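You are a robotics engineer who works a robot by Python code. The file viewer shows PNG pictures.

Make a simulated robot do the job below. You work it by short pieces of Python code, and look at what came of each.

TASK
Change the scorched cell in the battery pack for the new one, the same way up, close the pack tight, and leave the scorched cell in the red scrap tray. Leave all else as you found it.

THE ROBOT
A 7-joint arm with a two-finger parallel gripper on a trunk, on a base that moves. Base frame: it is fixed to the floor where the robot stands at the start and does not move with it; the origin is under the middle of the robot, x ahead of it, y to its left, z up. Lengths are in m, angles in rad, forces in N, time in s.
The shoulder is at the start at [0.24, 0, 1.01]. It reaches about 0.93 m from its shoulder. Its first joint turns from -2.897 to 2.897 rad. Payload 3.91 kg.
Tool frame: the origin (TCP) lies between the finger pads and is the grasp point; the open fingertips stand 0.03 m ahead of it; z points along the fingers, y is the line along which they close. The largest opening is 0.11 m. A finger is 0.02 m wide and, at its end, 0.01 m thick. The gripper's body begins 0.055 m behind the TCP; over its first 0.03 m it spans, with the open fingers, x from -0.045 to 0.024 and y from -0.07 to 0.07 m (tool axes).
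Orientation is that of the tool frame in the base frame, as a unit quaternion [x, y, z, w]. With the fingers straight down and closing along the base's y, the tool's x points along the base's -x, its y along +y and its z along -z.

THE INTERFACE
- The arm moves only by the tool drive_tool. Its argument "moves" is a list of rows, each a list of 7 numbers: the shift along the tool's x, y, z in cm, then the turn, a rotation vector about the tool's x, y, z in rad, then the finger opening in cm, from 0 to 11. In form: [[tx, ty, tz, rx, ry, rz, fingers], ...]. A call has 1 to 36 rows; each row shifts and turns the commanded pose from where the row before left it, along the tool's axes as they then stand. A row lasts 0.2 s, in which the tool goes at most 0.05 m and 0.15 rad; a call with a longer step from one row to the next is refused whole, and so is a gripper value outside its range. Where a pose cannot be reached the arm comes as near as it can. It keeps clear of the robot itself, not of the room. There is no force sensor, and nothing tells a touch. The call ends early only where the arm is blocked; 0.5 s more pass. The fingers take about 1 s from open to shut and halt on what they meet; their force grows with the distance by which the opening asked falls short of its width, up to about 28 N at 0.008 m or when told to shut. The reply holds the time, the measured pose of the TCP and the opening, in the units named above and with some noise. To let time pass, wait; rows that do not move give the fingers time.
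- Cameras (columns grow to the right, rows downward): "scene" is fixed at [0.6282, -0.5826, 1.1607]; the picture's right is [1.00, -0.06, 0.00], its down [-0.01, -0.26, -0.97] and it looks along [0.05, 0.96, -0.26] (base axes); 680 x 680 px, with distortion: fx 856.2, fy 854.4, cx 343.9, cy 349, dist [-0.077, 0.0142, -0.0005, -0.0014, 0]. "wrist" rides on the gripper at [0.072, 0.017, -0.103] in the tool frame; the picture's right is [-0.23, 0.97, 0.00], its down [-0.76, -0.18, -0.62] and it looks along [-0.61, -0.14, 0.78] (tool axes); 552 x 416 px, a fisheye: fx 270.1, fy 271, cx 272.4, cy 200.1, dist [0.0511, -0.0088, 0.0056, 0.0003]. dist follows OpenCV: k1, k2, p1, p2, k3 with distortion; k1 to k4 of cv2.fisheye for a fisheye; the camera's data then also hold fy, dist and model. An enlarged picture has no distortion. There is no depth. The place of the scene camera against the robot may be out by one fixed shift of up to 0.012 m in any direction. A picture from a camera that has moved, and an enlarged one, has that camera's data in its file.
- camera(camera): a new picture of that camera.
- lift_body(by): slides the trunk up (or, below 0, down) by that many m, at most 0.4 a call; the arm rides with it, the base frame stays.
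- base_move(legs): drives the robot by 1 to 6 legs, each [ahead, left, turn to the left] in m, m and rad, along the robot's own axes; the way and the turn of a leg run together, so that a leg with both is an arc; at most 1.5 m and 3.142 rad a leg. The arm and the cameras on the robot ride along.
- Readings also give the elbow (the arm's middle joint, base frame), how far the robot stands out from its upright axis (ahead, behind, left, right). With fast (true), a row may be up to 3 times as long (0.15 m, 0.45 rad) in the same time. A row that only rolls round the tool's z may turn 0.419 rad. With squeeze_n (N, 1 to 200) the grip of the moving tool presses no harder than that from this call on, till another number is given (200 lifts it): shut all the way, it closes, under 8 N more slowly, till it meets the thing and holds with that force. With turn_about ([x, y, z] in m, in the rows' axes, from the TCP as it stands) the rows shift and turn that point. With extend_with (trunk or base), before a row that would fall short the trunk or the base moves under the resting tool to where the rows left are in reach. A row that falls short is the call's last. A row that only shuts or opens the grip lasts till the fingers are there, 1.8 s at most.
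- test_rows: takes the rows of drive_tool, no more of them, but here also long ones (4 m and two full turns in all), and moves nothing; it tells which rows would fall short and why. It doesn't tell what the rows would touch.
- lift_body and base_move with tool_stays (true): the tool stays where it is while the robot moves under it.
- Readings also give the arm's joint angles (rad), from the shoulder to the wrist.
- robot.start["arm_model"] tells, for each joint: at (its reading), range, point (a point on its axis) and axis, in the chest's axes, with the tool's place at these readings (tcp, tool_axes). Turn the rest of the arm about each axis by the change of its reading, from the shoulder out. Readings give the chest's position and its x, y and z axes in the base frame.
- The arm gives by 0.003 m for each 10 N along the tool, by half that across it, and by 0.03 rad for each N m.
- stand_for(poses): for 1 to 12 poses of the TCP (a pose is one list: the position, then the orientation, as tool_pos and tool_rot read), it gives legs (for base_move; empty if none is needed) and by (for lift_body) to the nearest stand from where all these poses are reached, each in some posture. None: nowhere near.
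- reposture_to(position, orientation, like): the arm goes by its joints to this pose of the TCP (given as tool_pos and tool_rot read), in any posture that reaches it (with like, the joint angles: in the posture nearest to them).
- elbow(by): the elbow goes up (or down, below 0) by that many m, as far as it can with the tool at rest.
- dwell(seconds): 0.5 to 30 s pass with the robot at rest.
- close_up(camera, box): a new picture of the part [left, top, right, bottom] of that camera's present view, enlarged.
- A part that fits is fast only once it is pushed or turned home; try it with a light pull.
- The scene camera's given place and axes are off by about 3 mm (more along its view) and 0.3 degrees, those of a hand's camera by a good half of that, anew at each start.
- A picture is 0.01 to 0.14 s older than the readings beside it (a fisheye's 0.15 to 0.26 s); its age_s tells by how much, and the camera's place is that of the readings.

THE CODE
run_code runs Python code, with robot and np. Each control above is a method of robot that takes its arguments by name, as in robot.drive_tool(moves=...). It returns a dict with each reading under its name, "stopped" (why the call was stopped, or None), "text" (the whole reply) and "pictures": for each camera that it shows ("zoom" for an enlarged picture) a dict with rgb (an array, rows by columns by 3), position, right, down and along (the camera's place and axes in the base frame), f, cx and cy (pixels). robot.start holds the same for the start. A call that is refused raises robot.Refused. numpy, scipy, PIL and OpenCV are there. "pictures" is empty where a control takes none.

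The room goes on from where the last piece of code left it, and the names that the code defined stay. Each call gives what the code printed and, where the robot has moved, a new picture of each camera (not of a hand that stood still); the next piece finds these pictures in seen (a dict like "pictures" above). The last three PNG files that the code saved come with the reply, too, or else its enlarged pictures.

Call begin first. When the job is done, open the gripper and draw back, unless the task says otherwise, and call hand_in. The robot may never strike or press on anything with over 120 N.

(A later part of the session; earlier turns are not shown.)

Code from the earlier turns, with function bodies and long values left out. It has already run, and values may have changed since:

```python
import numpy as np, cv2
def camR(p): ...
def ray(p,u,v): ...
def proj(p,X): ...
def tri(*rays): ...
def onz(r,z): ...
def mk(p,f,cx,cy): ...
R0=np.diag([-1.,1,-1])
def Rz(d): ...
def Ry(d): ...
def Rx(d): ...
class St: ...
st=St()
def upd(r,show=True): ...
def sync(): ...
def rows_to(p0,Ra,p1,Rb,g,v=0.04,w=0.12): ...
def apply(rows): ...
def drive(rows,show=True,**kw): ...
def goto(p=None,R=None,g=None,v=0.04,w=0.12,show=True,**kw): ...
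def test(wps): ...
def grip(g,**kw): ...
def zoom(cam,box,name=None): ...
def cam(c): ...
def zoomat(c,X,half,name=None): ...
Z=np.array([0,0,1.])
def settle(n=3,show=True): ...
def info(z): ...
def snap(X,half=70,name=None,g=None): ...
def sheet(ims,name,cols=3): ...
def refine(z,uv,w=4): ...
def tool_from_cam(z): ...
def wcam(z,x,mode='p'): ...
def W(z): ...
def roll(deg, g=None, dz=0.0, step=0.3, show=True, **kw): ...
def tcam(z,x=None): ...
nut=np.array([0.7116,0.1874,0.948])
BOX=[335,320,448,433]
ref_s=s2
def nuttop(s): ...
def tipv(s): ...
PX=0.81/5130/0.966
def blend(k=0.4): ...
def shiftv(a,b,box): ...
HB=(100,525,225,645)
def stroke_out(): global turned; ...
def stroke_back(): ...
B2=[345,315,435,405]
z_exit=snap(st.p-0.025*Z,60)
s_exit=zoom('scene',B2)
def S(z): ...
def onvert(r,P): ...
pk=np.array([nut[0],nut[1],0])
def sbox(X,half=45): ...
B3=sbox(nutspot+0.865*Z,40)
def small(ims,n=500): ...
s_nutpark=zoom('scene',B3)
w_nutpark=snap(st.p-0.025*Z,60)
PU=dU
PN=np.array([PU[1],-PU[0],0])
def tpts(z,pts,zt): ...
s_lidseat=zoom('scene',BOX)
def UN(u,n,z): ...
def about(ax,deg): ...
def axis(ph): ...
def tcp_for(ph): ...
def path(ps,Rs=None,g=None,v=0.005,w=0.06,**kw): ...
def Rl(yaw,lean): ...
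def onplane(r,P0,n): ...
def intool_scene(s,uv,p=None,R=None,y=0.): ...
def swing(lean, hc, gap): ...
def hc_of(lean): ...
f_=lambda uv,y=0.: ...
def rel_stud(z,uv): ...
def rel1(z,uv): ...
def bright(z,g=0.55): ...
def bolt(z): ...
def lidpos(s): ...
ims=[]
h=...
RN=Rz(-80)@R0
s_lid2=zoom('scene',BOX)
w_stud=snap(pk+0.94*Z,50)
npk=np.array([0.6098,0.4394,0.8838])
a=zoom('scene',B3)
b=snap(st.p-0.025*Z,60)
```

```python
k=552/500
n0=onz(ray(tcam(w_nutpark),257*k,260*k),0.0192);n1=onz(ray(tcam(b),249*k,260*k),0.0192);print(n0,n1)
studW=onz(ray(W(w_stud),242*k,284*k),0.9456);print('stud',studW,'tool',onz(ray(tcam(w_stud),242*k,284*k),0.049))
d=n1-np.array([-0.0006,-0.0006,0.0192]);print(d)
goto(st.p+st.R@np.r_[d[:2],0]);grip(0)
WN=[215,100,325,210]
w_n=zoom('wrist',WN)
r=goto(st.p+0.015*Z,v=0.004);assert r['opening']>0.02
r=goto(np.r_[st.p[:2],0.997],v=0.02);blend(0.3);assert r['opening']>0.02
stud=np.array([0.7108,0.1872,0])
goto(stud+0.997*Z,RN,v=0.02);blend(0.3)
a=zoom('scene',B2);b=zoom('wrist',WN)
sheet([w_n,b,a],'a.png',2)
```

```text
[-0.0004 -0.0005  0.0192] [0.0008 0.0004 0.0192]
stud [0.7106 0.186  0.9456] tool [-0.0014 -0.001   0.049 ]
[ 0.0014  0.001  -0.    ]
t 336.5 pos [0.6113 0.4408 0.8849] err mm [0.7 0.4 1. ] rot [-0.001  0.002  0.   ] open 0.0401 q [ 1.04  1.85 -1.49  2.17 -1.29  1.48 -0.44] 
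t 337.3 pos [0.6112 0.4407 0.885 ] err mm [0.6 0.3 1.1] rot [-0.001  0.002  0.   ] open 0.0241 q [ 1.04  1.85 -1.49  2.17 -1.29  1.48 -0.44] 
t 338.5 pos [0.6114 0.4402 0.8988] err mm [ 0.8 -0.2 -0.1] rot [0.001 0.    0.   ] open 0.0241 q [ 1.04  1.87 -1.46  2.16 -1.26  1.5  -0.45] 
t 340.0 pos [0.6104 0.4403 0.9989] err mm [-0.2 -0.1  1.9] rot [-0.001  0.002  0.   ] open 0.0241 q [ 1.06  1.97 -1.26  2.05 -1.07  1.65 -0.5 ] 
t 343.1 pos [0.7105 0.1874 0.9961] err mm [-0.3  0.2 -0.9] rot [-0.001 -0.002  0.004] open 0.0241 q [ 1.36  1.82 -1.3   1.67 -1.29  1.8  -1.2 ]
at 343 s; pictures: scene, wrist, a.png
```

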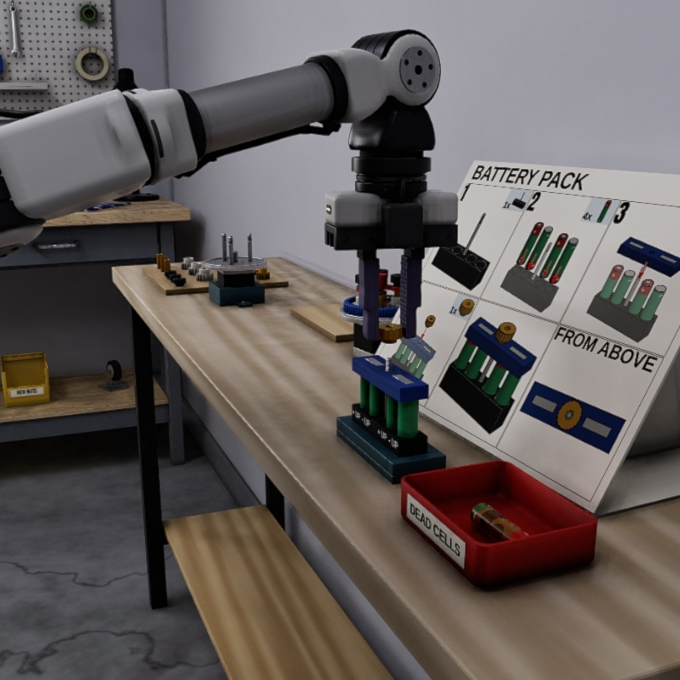

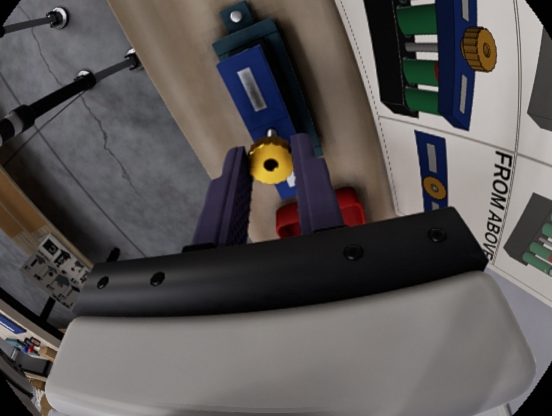

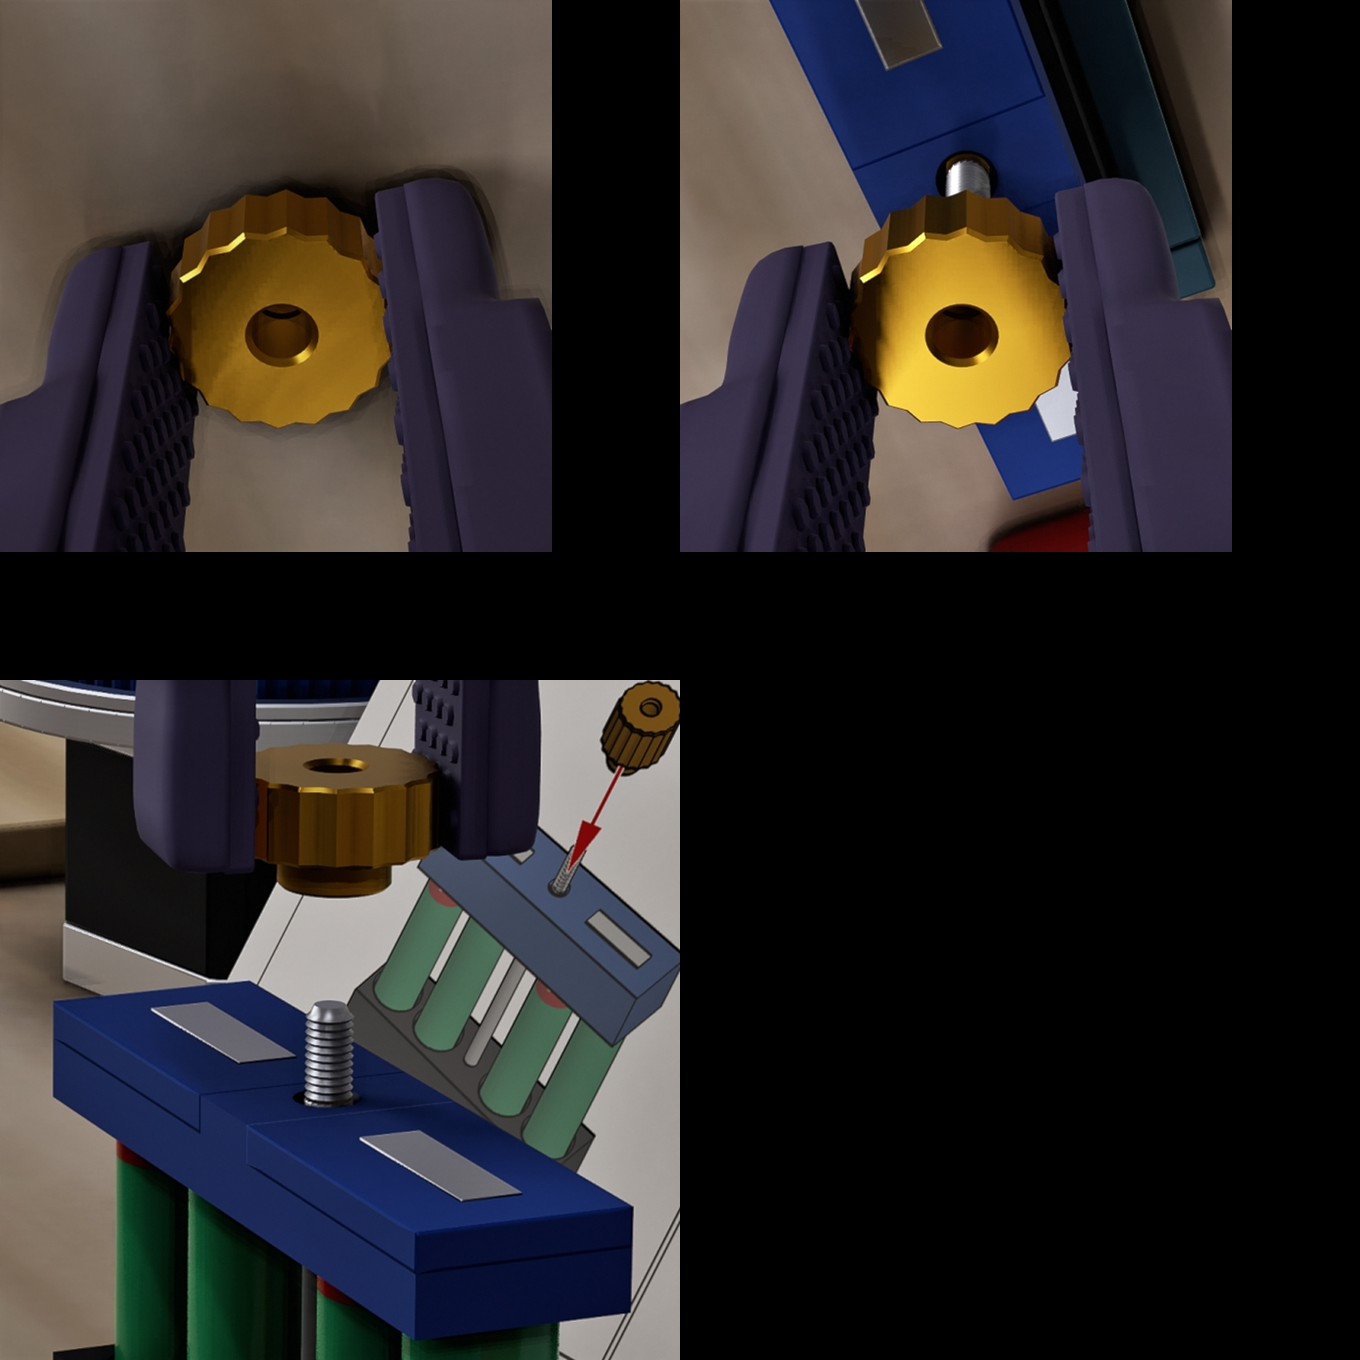

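```python
nt=onz(ray(tcam(b),282,335),0.0200);hl=onz(ray(tcam(b),286,179),0.0200+0.0142+0.0165+0.0116);print(nt*1000,hl*1000)
d=hl-nt;print('world shift mm',st.R@np.r_[d[:2],0]*1000)
goto(st.p+st.R@np.r_[d[:2],0]*np.array([0,1,0])+np.array([-0.0005,0,-0.014]),v=0.004)
a=zoom('scene',B2);b=zoom('wrist',WN)
sheet([s_exit,a,z_exit,b],'a.png',2)
```

```text
[-1.4277 -0.5928 20.    ] [-1.853  -0.1459 62.3   ]
world shift mm [ 0.5144 -0.3406  0.0004]
t 344.3 pos [0.7097 0.1873 0.9819] err mm [-0.5  0.4 -0.8] rot [-0.005 -0.003 -0.   ] open 0.0241 q [ 1.37  1.8  -1.32  1.7  -1.3   1.78 -1.19]
at 344 s; pictures: scene, wrist, a.png
```

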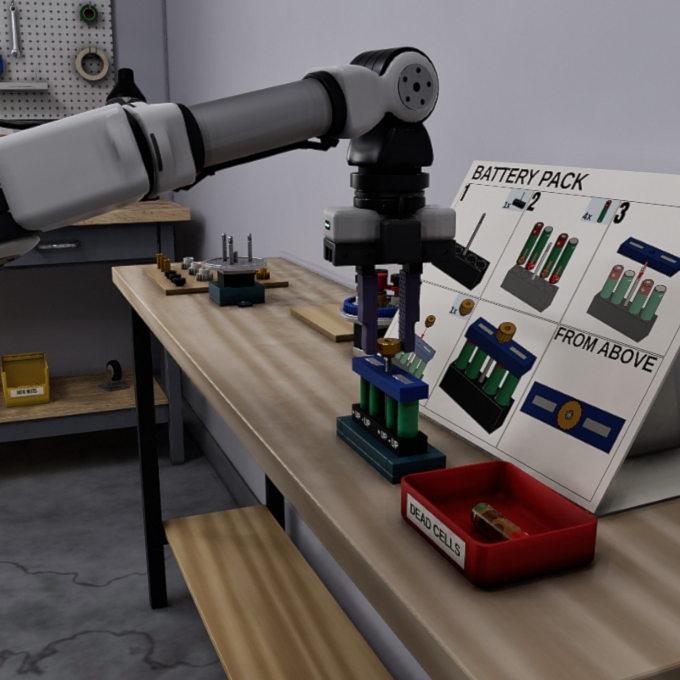

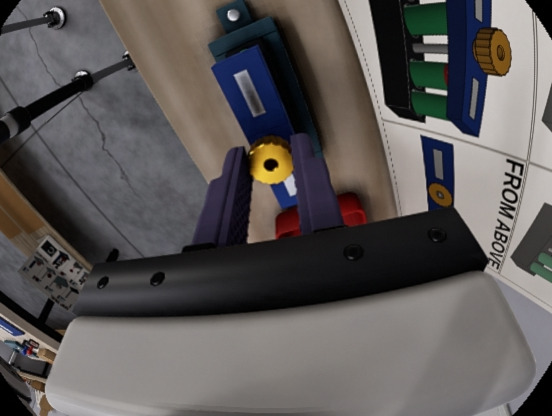

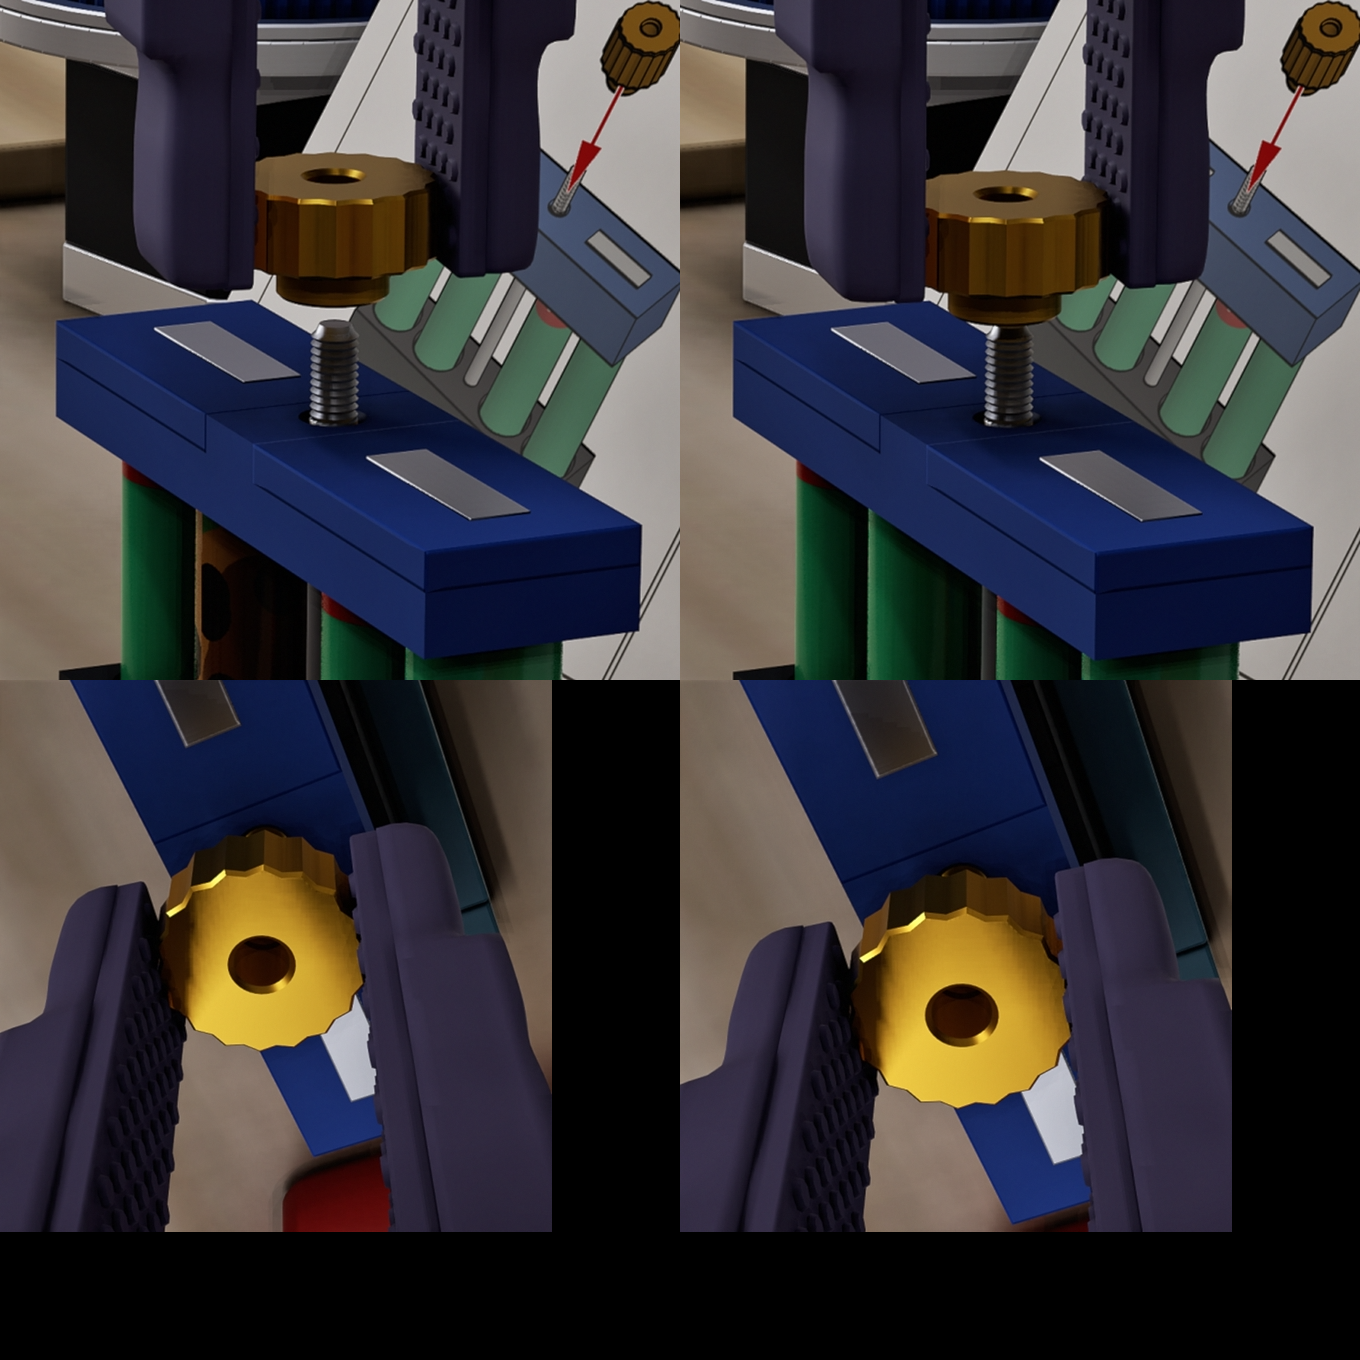

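```python
def rise(s): return round((nuttop(ref_s)-nuttop(s))*PX*1000,2)
goto(st.p+np.array([0.0003,0,0]))
ims=[zoom('scene',BOX)];h=rise(ims[0]);print(h)
for i in range(7):
    goto(st.p-0.002*Z,v=0.002);ims.append(zoom('scene',BOX));h1=rise(ims[-1]);print(h1)
    if h-h1<0.5 or h1<4.4: break
    h=h1
sheet(small([i['rgb'][60:400,150:490] for i in ims[-6:]]),'a.png',3)
```

```text
t 344.8 pos [0.7097 0.1857 0.9812] err mm [-0.8 -1.2 -1.5] rot [-0.004 -0.001  0.001] open 0.0241 q [ 1.37  1.8  -1.32  1.7  -1.3   1.78 -1.19] 
13.57
t 345.3 pos [0.7093 0.1861 0.9808] err mm [-1.2 -0.8  0.1] rot [-0.004 -0.001  0.001] open 0.0241 q [ 1.37  1.8  -1.32  1.7  -1.31  1.78 -1.19] 
12.26
t 345.8 pos [0.7099 0.1874 0.9791] err mm [-0.6  0.5  0.4] rot [-0.003 -0.004  0.001] open 0.0241 q [ 1.37  1.8  -1.32  1.7  -1.31  1.78 -1.19] 
10.95
t 346.0 pos [0.7099 0.1873 0.9789] err mm [-0.6  0.4  2.2] rot [-0.001 -0.004  0.001] open 0.0241 q [ 1.37  1.8  -1.32  1.7  -1.31  1.78 -1.19] 
10.79
at 346 s; pictures: scene, wrist, a.png
```

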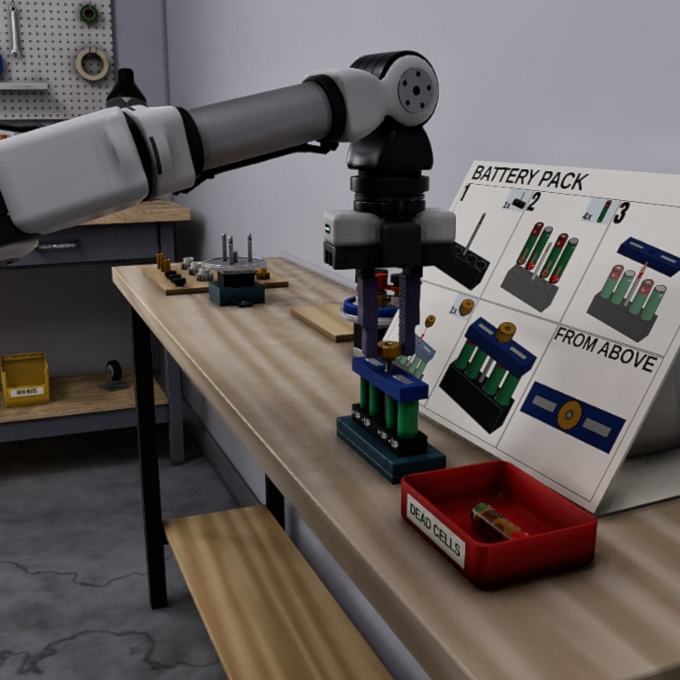

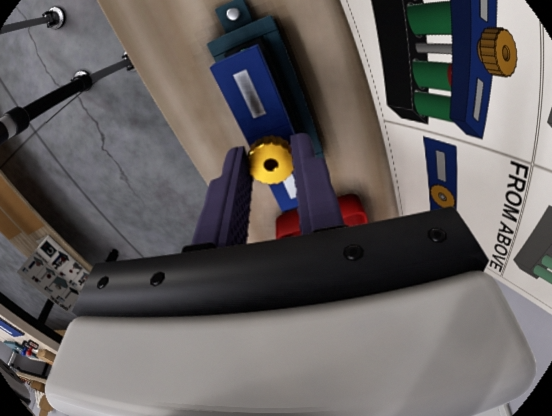

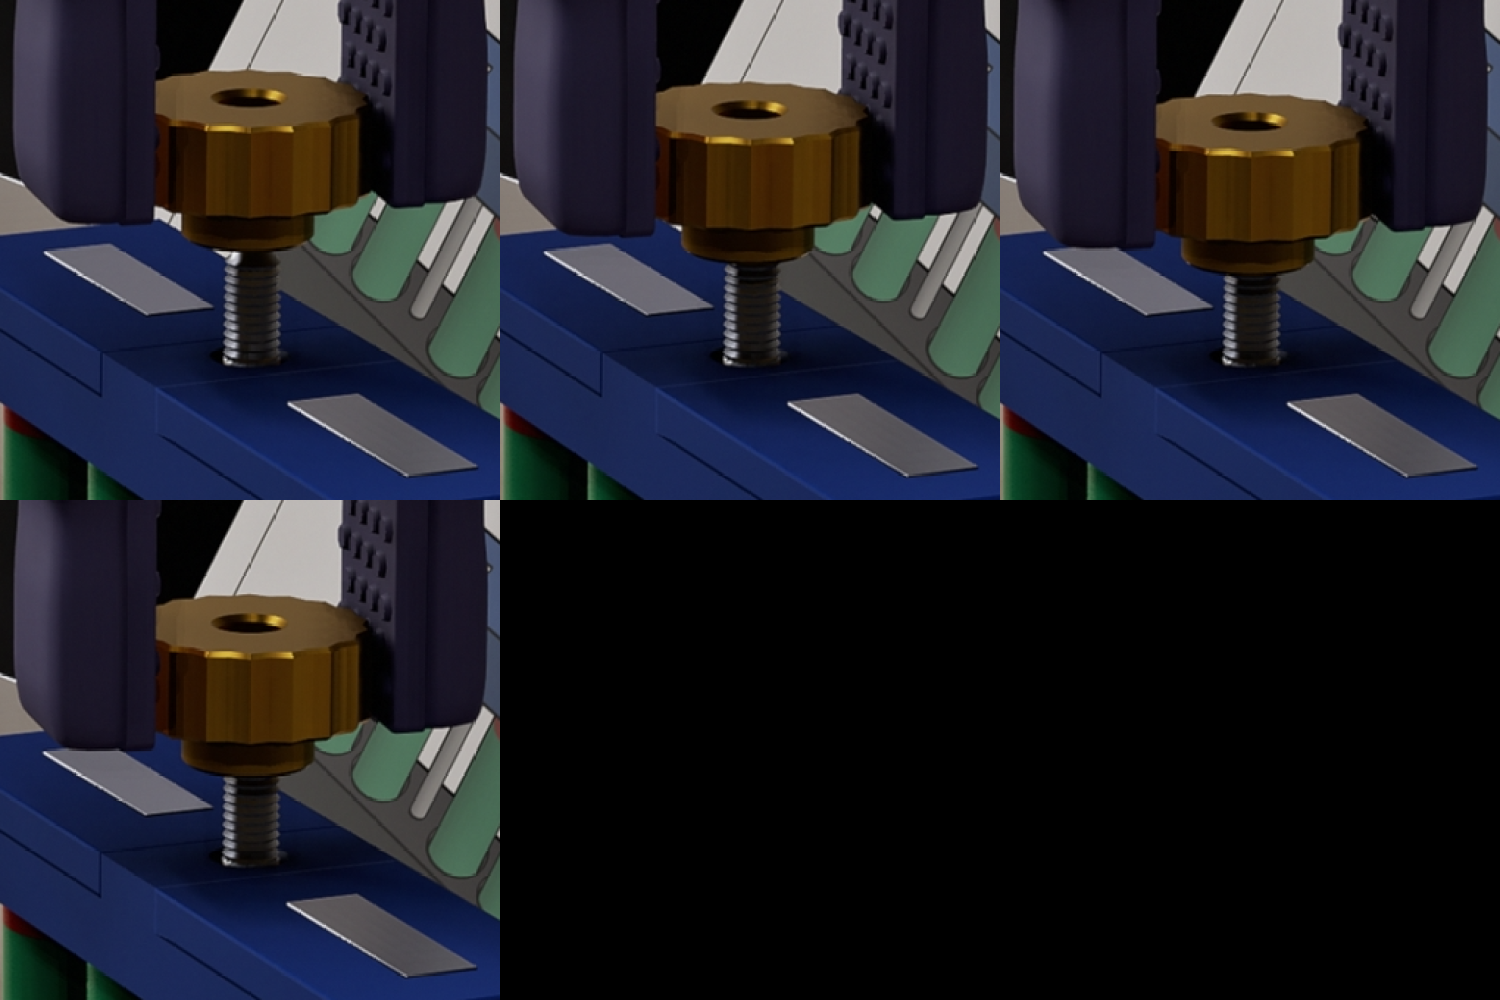

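```python
c1=zoom('wrist',WN)
goto(st.p+0.0035*Z,v=0.002)
c2=zoom('wrist',WN);a=zoom('scene',BOX);print(rise(a))
zt=0.0605
def stripc(z,guess):
    return np.array([refine(z,g,4) for g in guess])
g0=stripc(w_stud,[(162*k,133*k),(217*k,111*k)])
sc0=tpts(w_stud,g0,zt).mean(0);tip0=onz(ray(tcam(w_stud),242*k,284*k),zt-0.0113);hole0=onz(ray(tcam(w_stud),243*k,243*k),zt+0.0003)
print('tip-strip',(tip0-sc0)*1000,'hole-strip',(hole0-sc0)*1000)
sheet([c1,c2],'a.png',2)
```

```text
t 346.6 pos [0.71   0.1873 0.9788] err mm [-0.5  0.4 -1.4] rot [-0.001 -0.004  0.001] open 0.024 q [ 1.37  1.8  -1.32  1.7  -1.31  1.78 -1.19] 
10.79
tip-strip [-18.7033   2.9368 -11.3   ] hole-strip [-18.1596   3.1769   0.3   ]
at 347 s; pictures: scene, wrist, a.png
```

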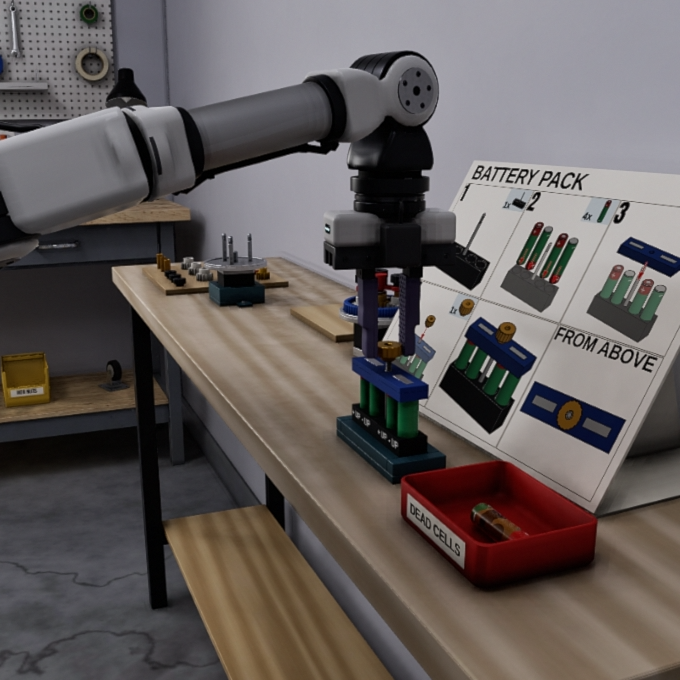

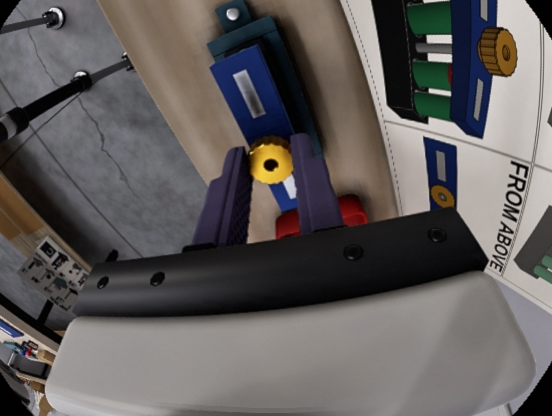

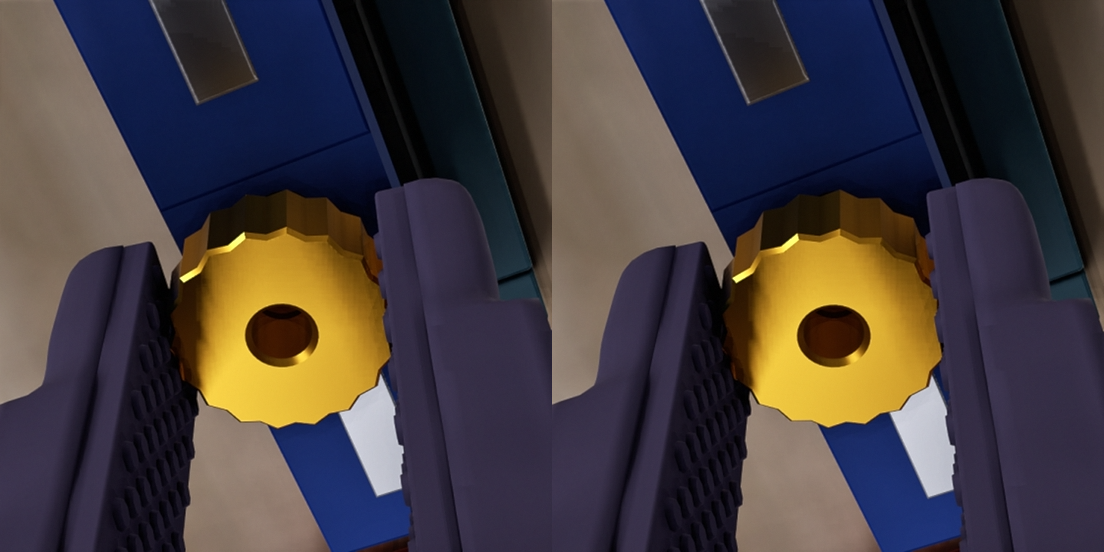

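```python
def nut_off(z,guess,rs,nutuv=(282,335),znut=0.020):
    g=stripc(z,guess);sc=tpts(z,g,znut+0.0139+rs/1000).mean(0);tip=sc+(tip0-sc0);n=onz(ray(tcam(z),*nutuv),znut)
    d=tip-n;print('stud minus nut, tool',d[:2]*1000,'world',(st.R@np.r_[d[:2],0])[:2]*1000);return d
nut_off(c2,[(747-552,104),(809-552,81)],10.8)
settle(3);a=zoom('scene',BOX);print(rise(a))
a=zoom('scene',[370,330,410,370],'a.png')
```

```text
stud minus nut, tool [0.8722 0.511 ] world [0.3507 0.9481]
avg [0.71   0.1873 0.9788] err [-0.51  0.38 -1.43] sd [0. 0. 0.] rot [-0.0022 -0.0026  0.0012] open 0.024
10.95
at 348 s; pictures: scene, wrist, a.png
```

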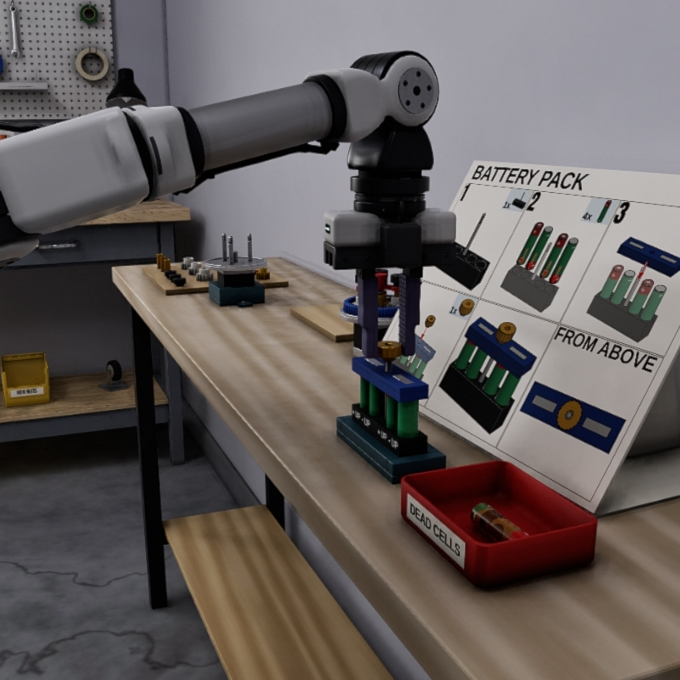

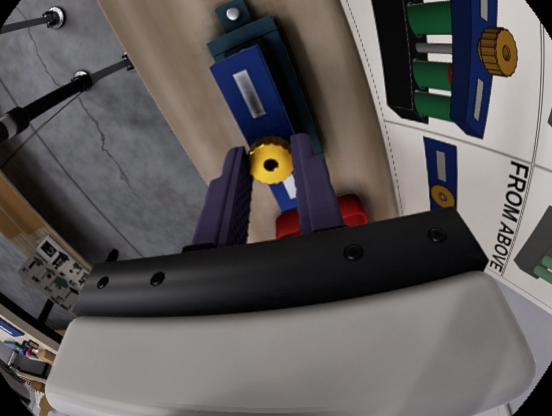

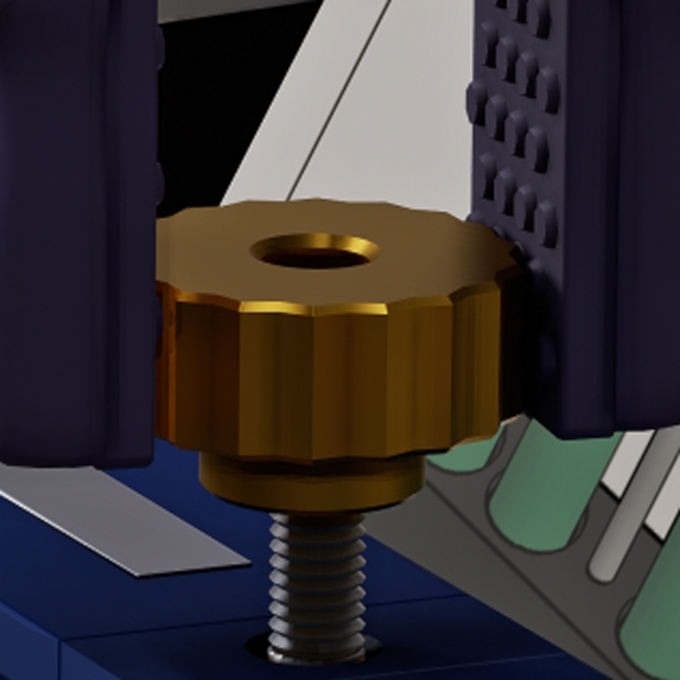

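```python
goto(st.p+np.array([0.0004,0.0009,0.0005]))
ims=[zoom('scene',BOX)];h=rise(ims[0]);print(h)
stall=0
for i in range(8):
    goto(st.p-0.0015*Z,v=0.002);ims.append(zoom('scene',BOX));h1=rise(ims[-1]);print(h1)
    stall=stall+1 if h-h1<0.4 else 0
    if stall>=2 or h1<4.4: break
    h=h1
c2=zoom('wrist',WN)
sheet(small([i['rgb'][60:400,150:490] for i in ims[-5:]]+[c2]),'a.png',3)
```

```text
t 348.6 pos [0.71   0.1872 0.9796] err mm [-0.9 -0.6 -1.1] rot [-0.004 -0.001  0.001] open 0.024 q [ 1.37  1.8  -1.32  1.7  -1.31  1.78 -1.19] 
11.61
t 349.5 pos [0.7112 0.187  0.9784] err mm [ 0.3 -0.8 -0.8] rot [-0.004 -0.001  0.003] open 0.024 q [ 1.37  1.8  -1.32  1.7  -1.31  1.78 -1.19] 
10.95
t 350.2 pos [0.7099 0.1857 0.9761] err mm [-1.  -2.1 -1.6] rot [-0.002  0.     0.003] open 0.024 q [ 1.37  1.8  -1.33  1.7  -1.31  1.78 -1.19] 
8.99
t 350.6 pos [0.7106 0.1866 0.976 ] err mm [-0.3 -1.2 -0.2] rot [-0.002  0.     0.003] open 0.024 q [ 1.37  1.8  -1.33  1.7  -1.31  1.77 -1.19] 
7.85
t 351.3 pos [0.7112 0.1858 0.973 ] err mm [ 0.3 -2.  -1.7] rot [-0.003 -0.004  0.001] open 0.024 q [ 1.38  1.79 -1.33  1.71 -1.32  1.77 -1.18] 
4.41
t 351.7 pos [0.7115 0.1855 0.9731] err mm [ 0.6 -2.3 -0.1] rot [ 0.001 -0.002 -0.   ] open 0.024 q [ 1.38  1.79 -1.33  1.71 -1.32  1.77 -1.19] 
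4.41
t 352.2 pos [0.7104 0.1862 0.9727] err mm [-0.5 -1.6  1. ] rot [-0.004 -0.001  0.001] open 0.024 q [ 1.38  1.79 -1.33  1.71 -1.32  1.77 -1.19] 
3.92
at 352 s; pictures: scene, wrist, a.png
```

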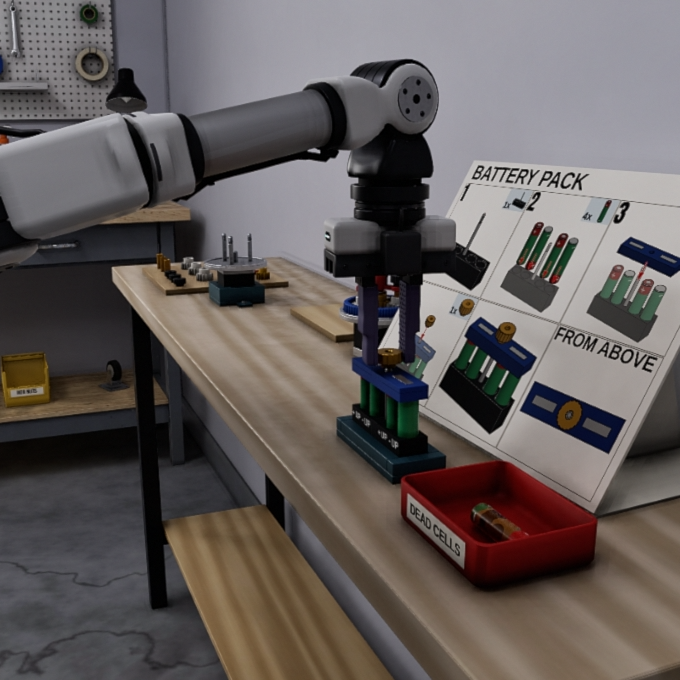

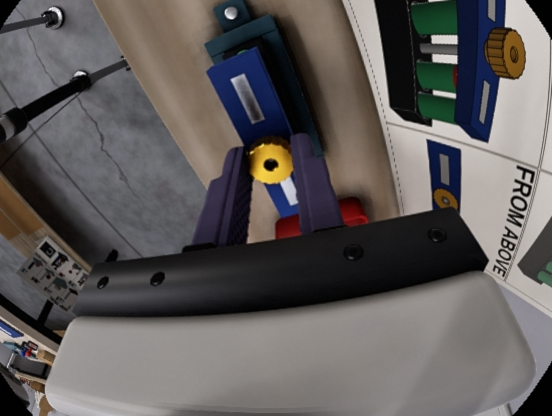

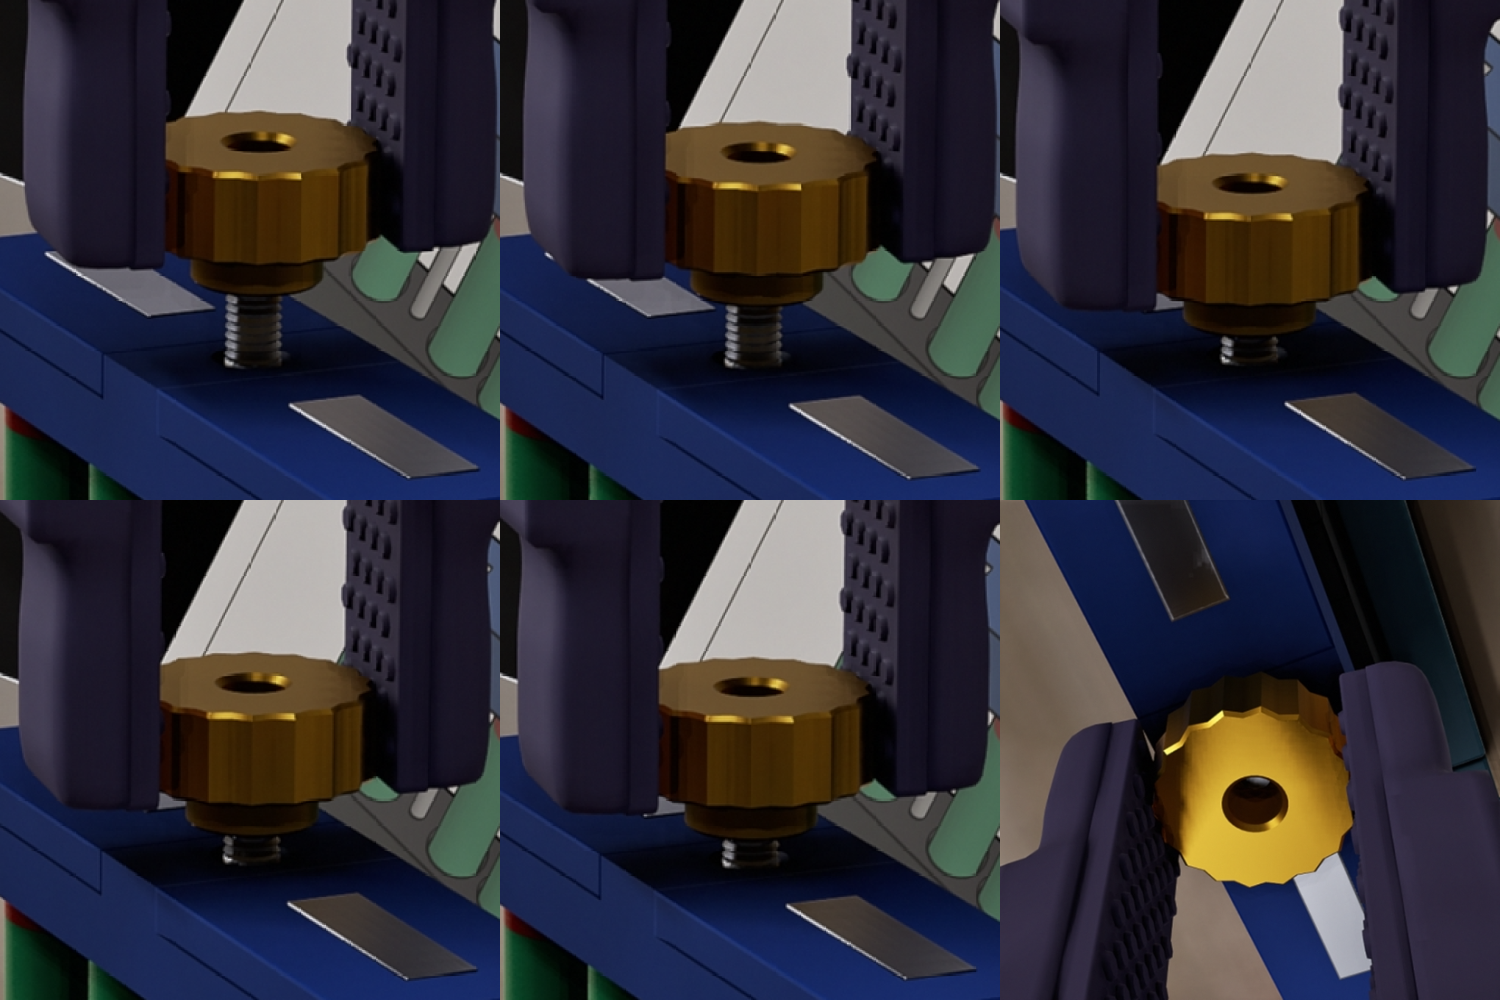

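```python
roll(-180,dz=-0.0005,step=0.12);tin=180
a=zoom('scene',BOX);print(rise(a))
grip(4);blend(0.4)
b=zoom('scene',BOX);print(rise(b),tipv(b));c=snap(nut,46)
sheet(small([a,b,c]),'a.png',3)
```

```text
t 358.3 pos [0.7103 0.1861 0.9717] err mm [-0.6 -1.7  0.5] rot [ 0.002 -0.001 -0.007] open 0.024 q [ 1.4   1.95 -1.47  1.71 -1.18  1.61  1.91] 
3.27
t 359.0 pos [0.7103 0.1849 0.9698] err mm [-0.6 -2.9 -1.4] rot [ 0.005 -0.003 -0.009] open 0.04 q [ 1.41  1.95 -1.47  1.71 -1.18  1.61  1.91] 
3.43 290
at 360 s; pictures: scene, wrist, a.png
```

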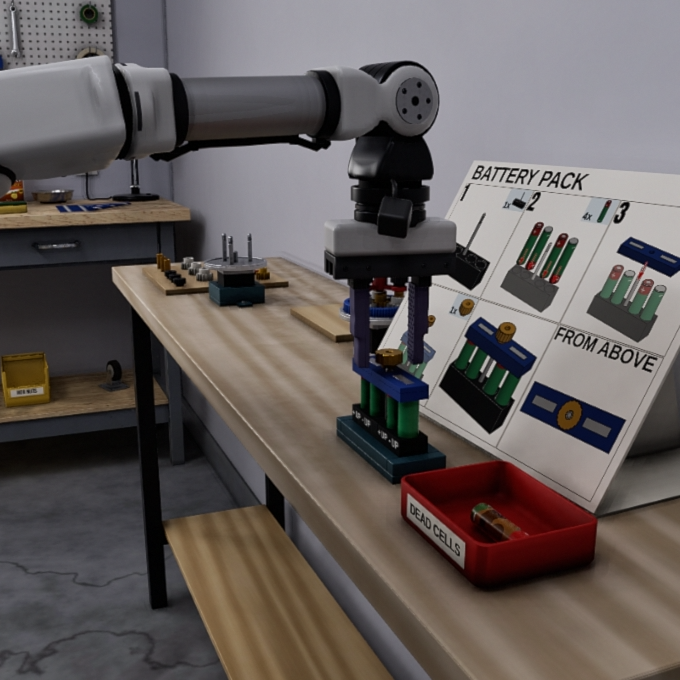

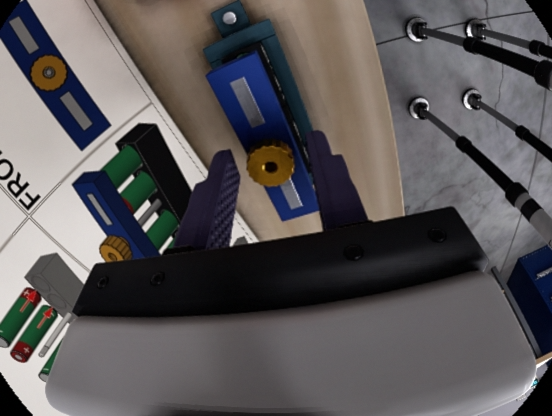

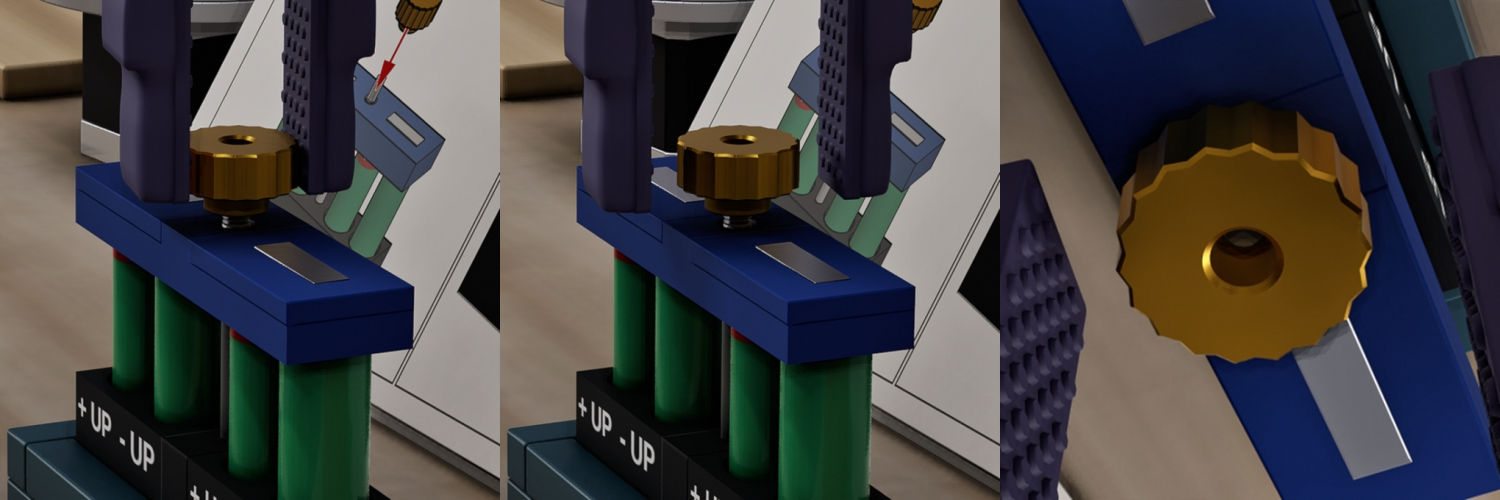

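```python
nutc=np.array([0.7110,0.1868,0.948])
def regrip_in():
    s=zoom('scene',BOX);rs=rise(s)/1000
    st.p[2]=0.9678+(299-tipv(s))*PX
    goto(nutc+(0.0200+rs)*Z,Rz(-260)@R0,show=False);blend(0.3)
    roll(270,step=0.35,show=False);blend(0.3)
    goto(nutc+(0.0200+rs)*Z,Rz(10)@R0,show=False)
    grip(0,show=False)
ims=[]
for i in range(3):
    regrip_in();z0=zoom('wrist',WN)
    roll(-270,dz=-0.0009,step=0.14);tin+=270;z1=zoom('wrist',WN)
    grip(4,show=False);blend(0.4)
    s=zoom('scene',BOX);print('turned in',tin,'rise',rise(s),'tip',tipv(s),'holder',shiftv(ref_s,s,HB));ims+=[z0,z1,s]
sheet(small(ims),'a.png',3)
```

```text
t 373.0 pos [0.711  0.1871 0.973 ] err mm [0.  0.3 2.5] rot [ 0.    -0.006  0.002] open 0.025 q [ 1.4   1.94 -1.45  1.71 -1.19  1.62  1.91] 
turned in 450 rise 2.78 tip 268 holder (0, 0, 0.99)
t 387.3 pos [0.7104 0.1875 0.9708] err mm [-0.6  0.7  0.9] rot [ 0.002 -0.004  0.005] open 0.0238 q [ 1.4   1.93 -1.45  1.72 -1.19  1.62  1.91] 
turned in 720 rise 2.12 tip 284 holder (-1, -1, 0.97)
t 401.4 pos [0.7105 0.186  0.9681] err mm [-0.5 -0.8 -1.1] rot [-0.006 -0.     0.001] open 0.0247 q [ 1.4   1.96 -1.48  1.71 -1.17  1.6   1.9 ] 
turned in 990 rise 1.14 tip 290 holder (2, 0, 0.95)
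at 403 s; pictures: scene, wrist, a.png
```

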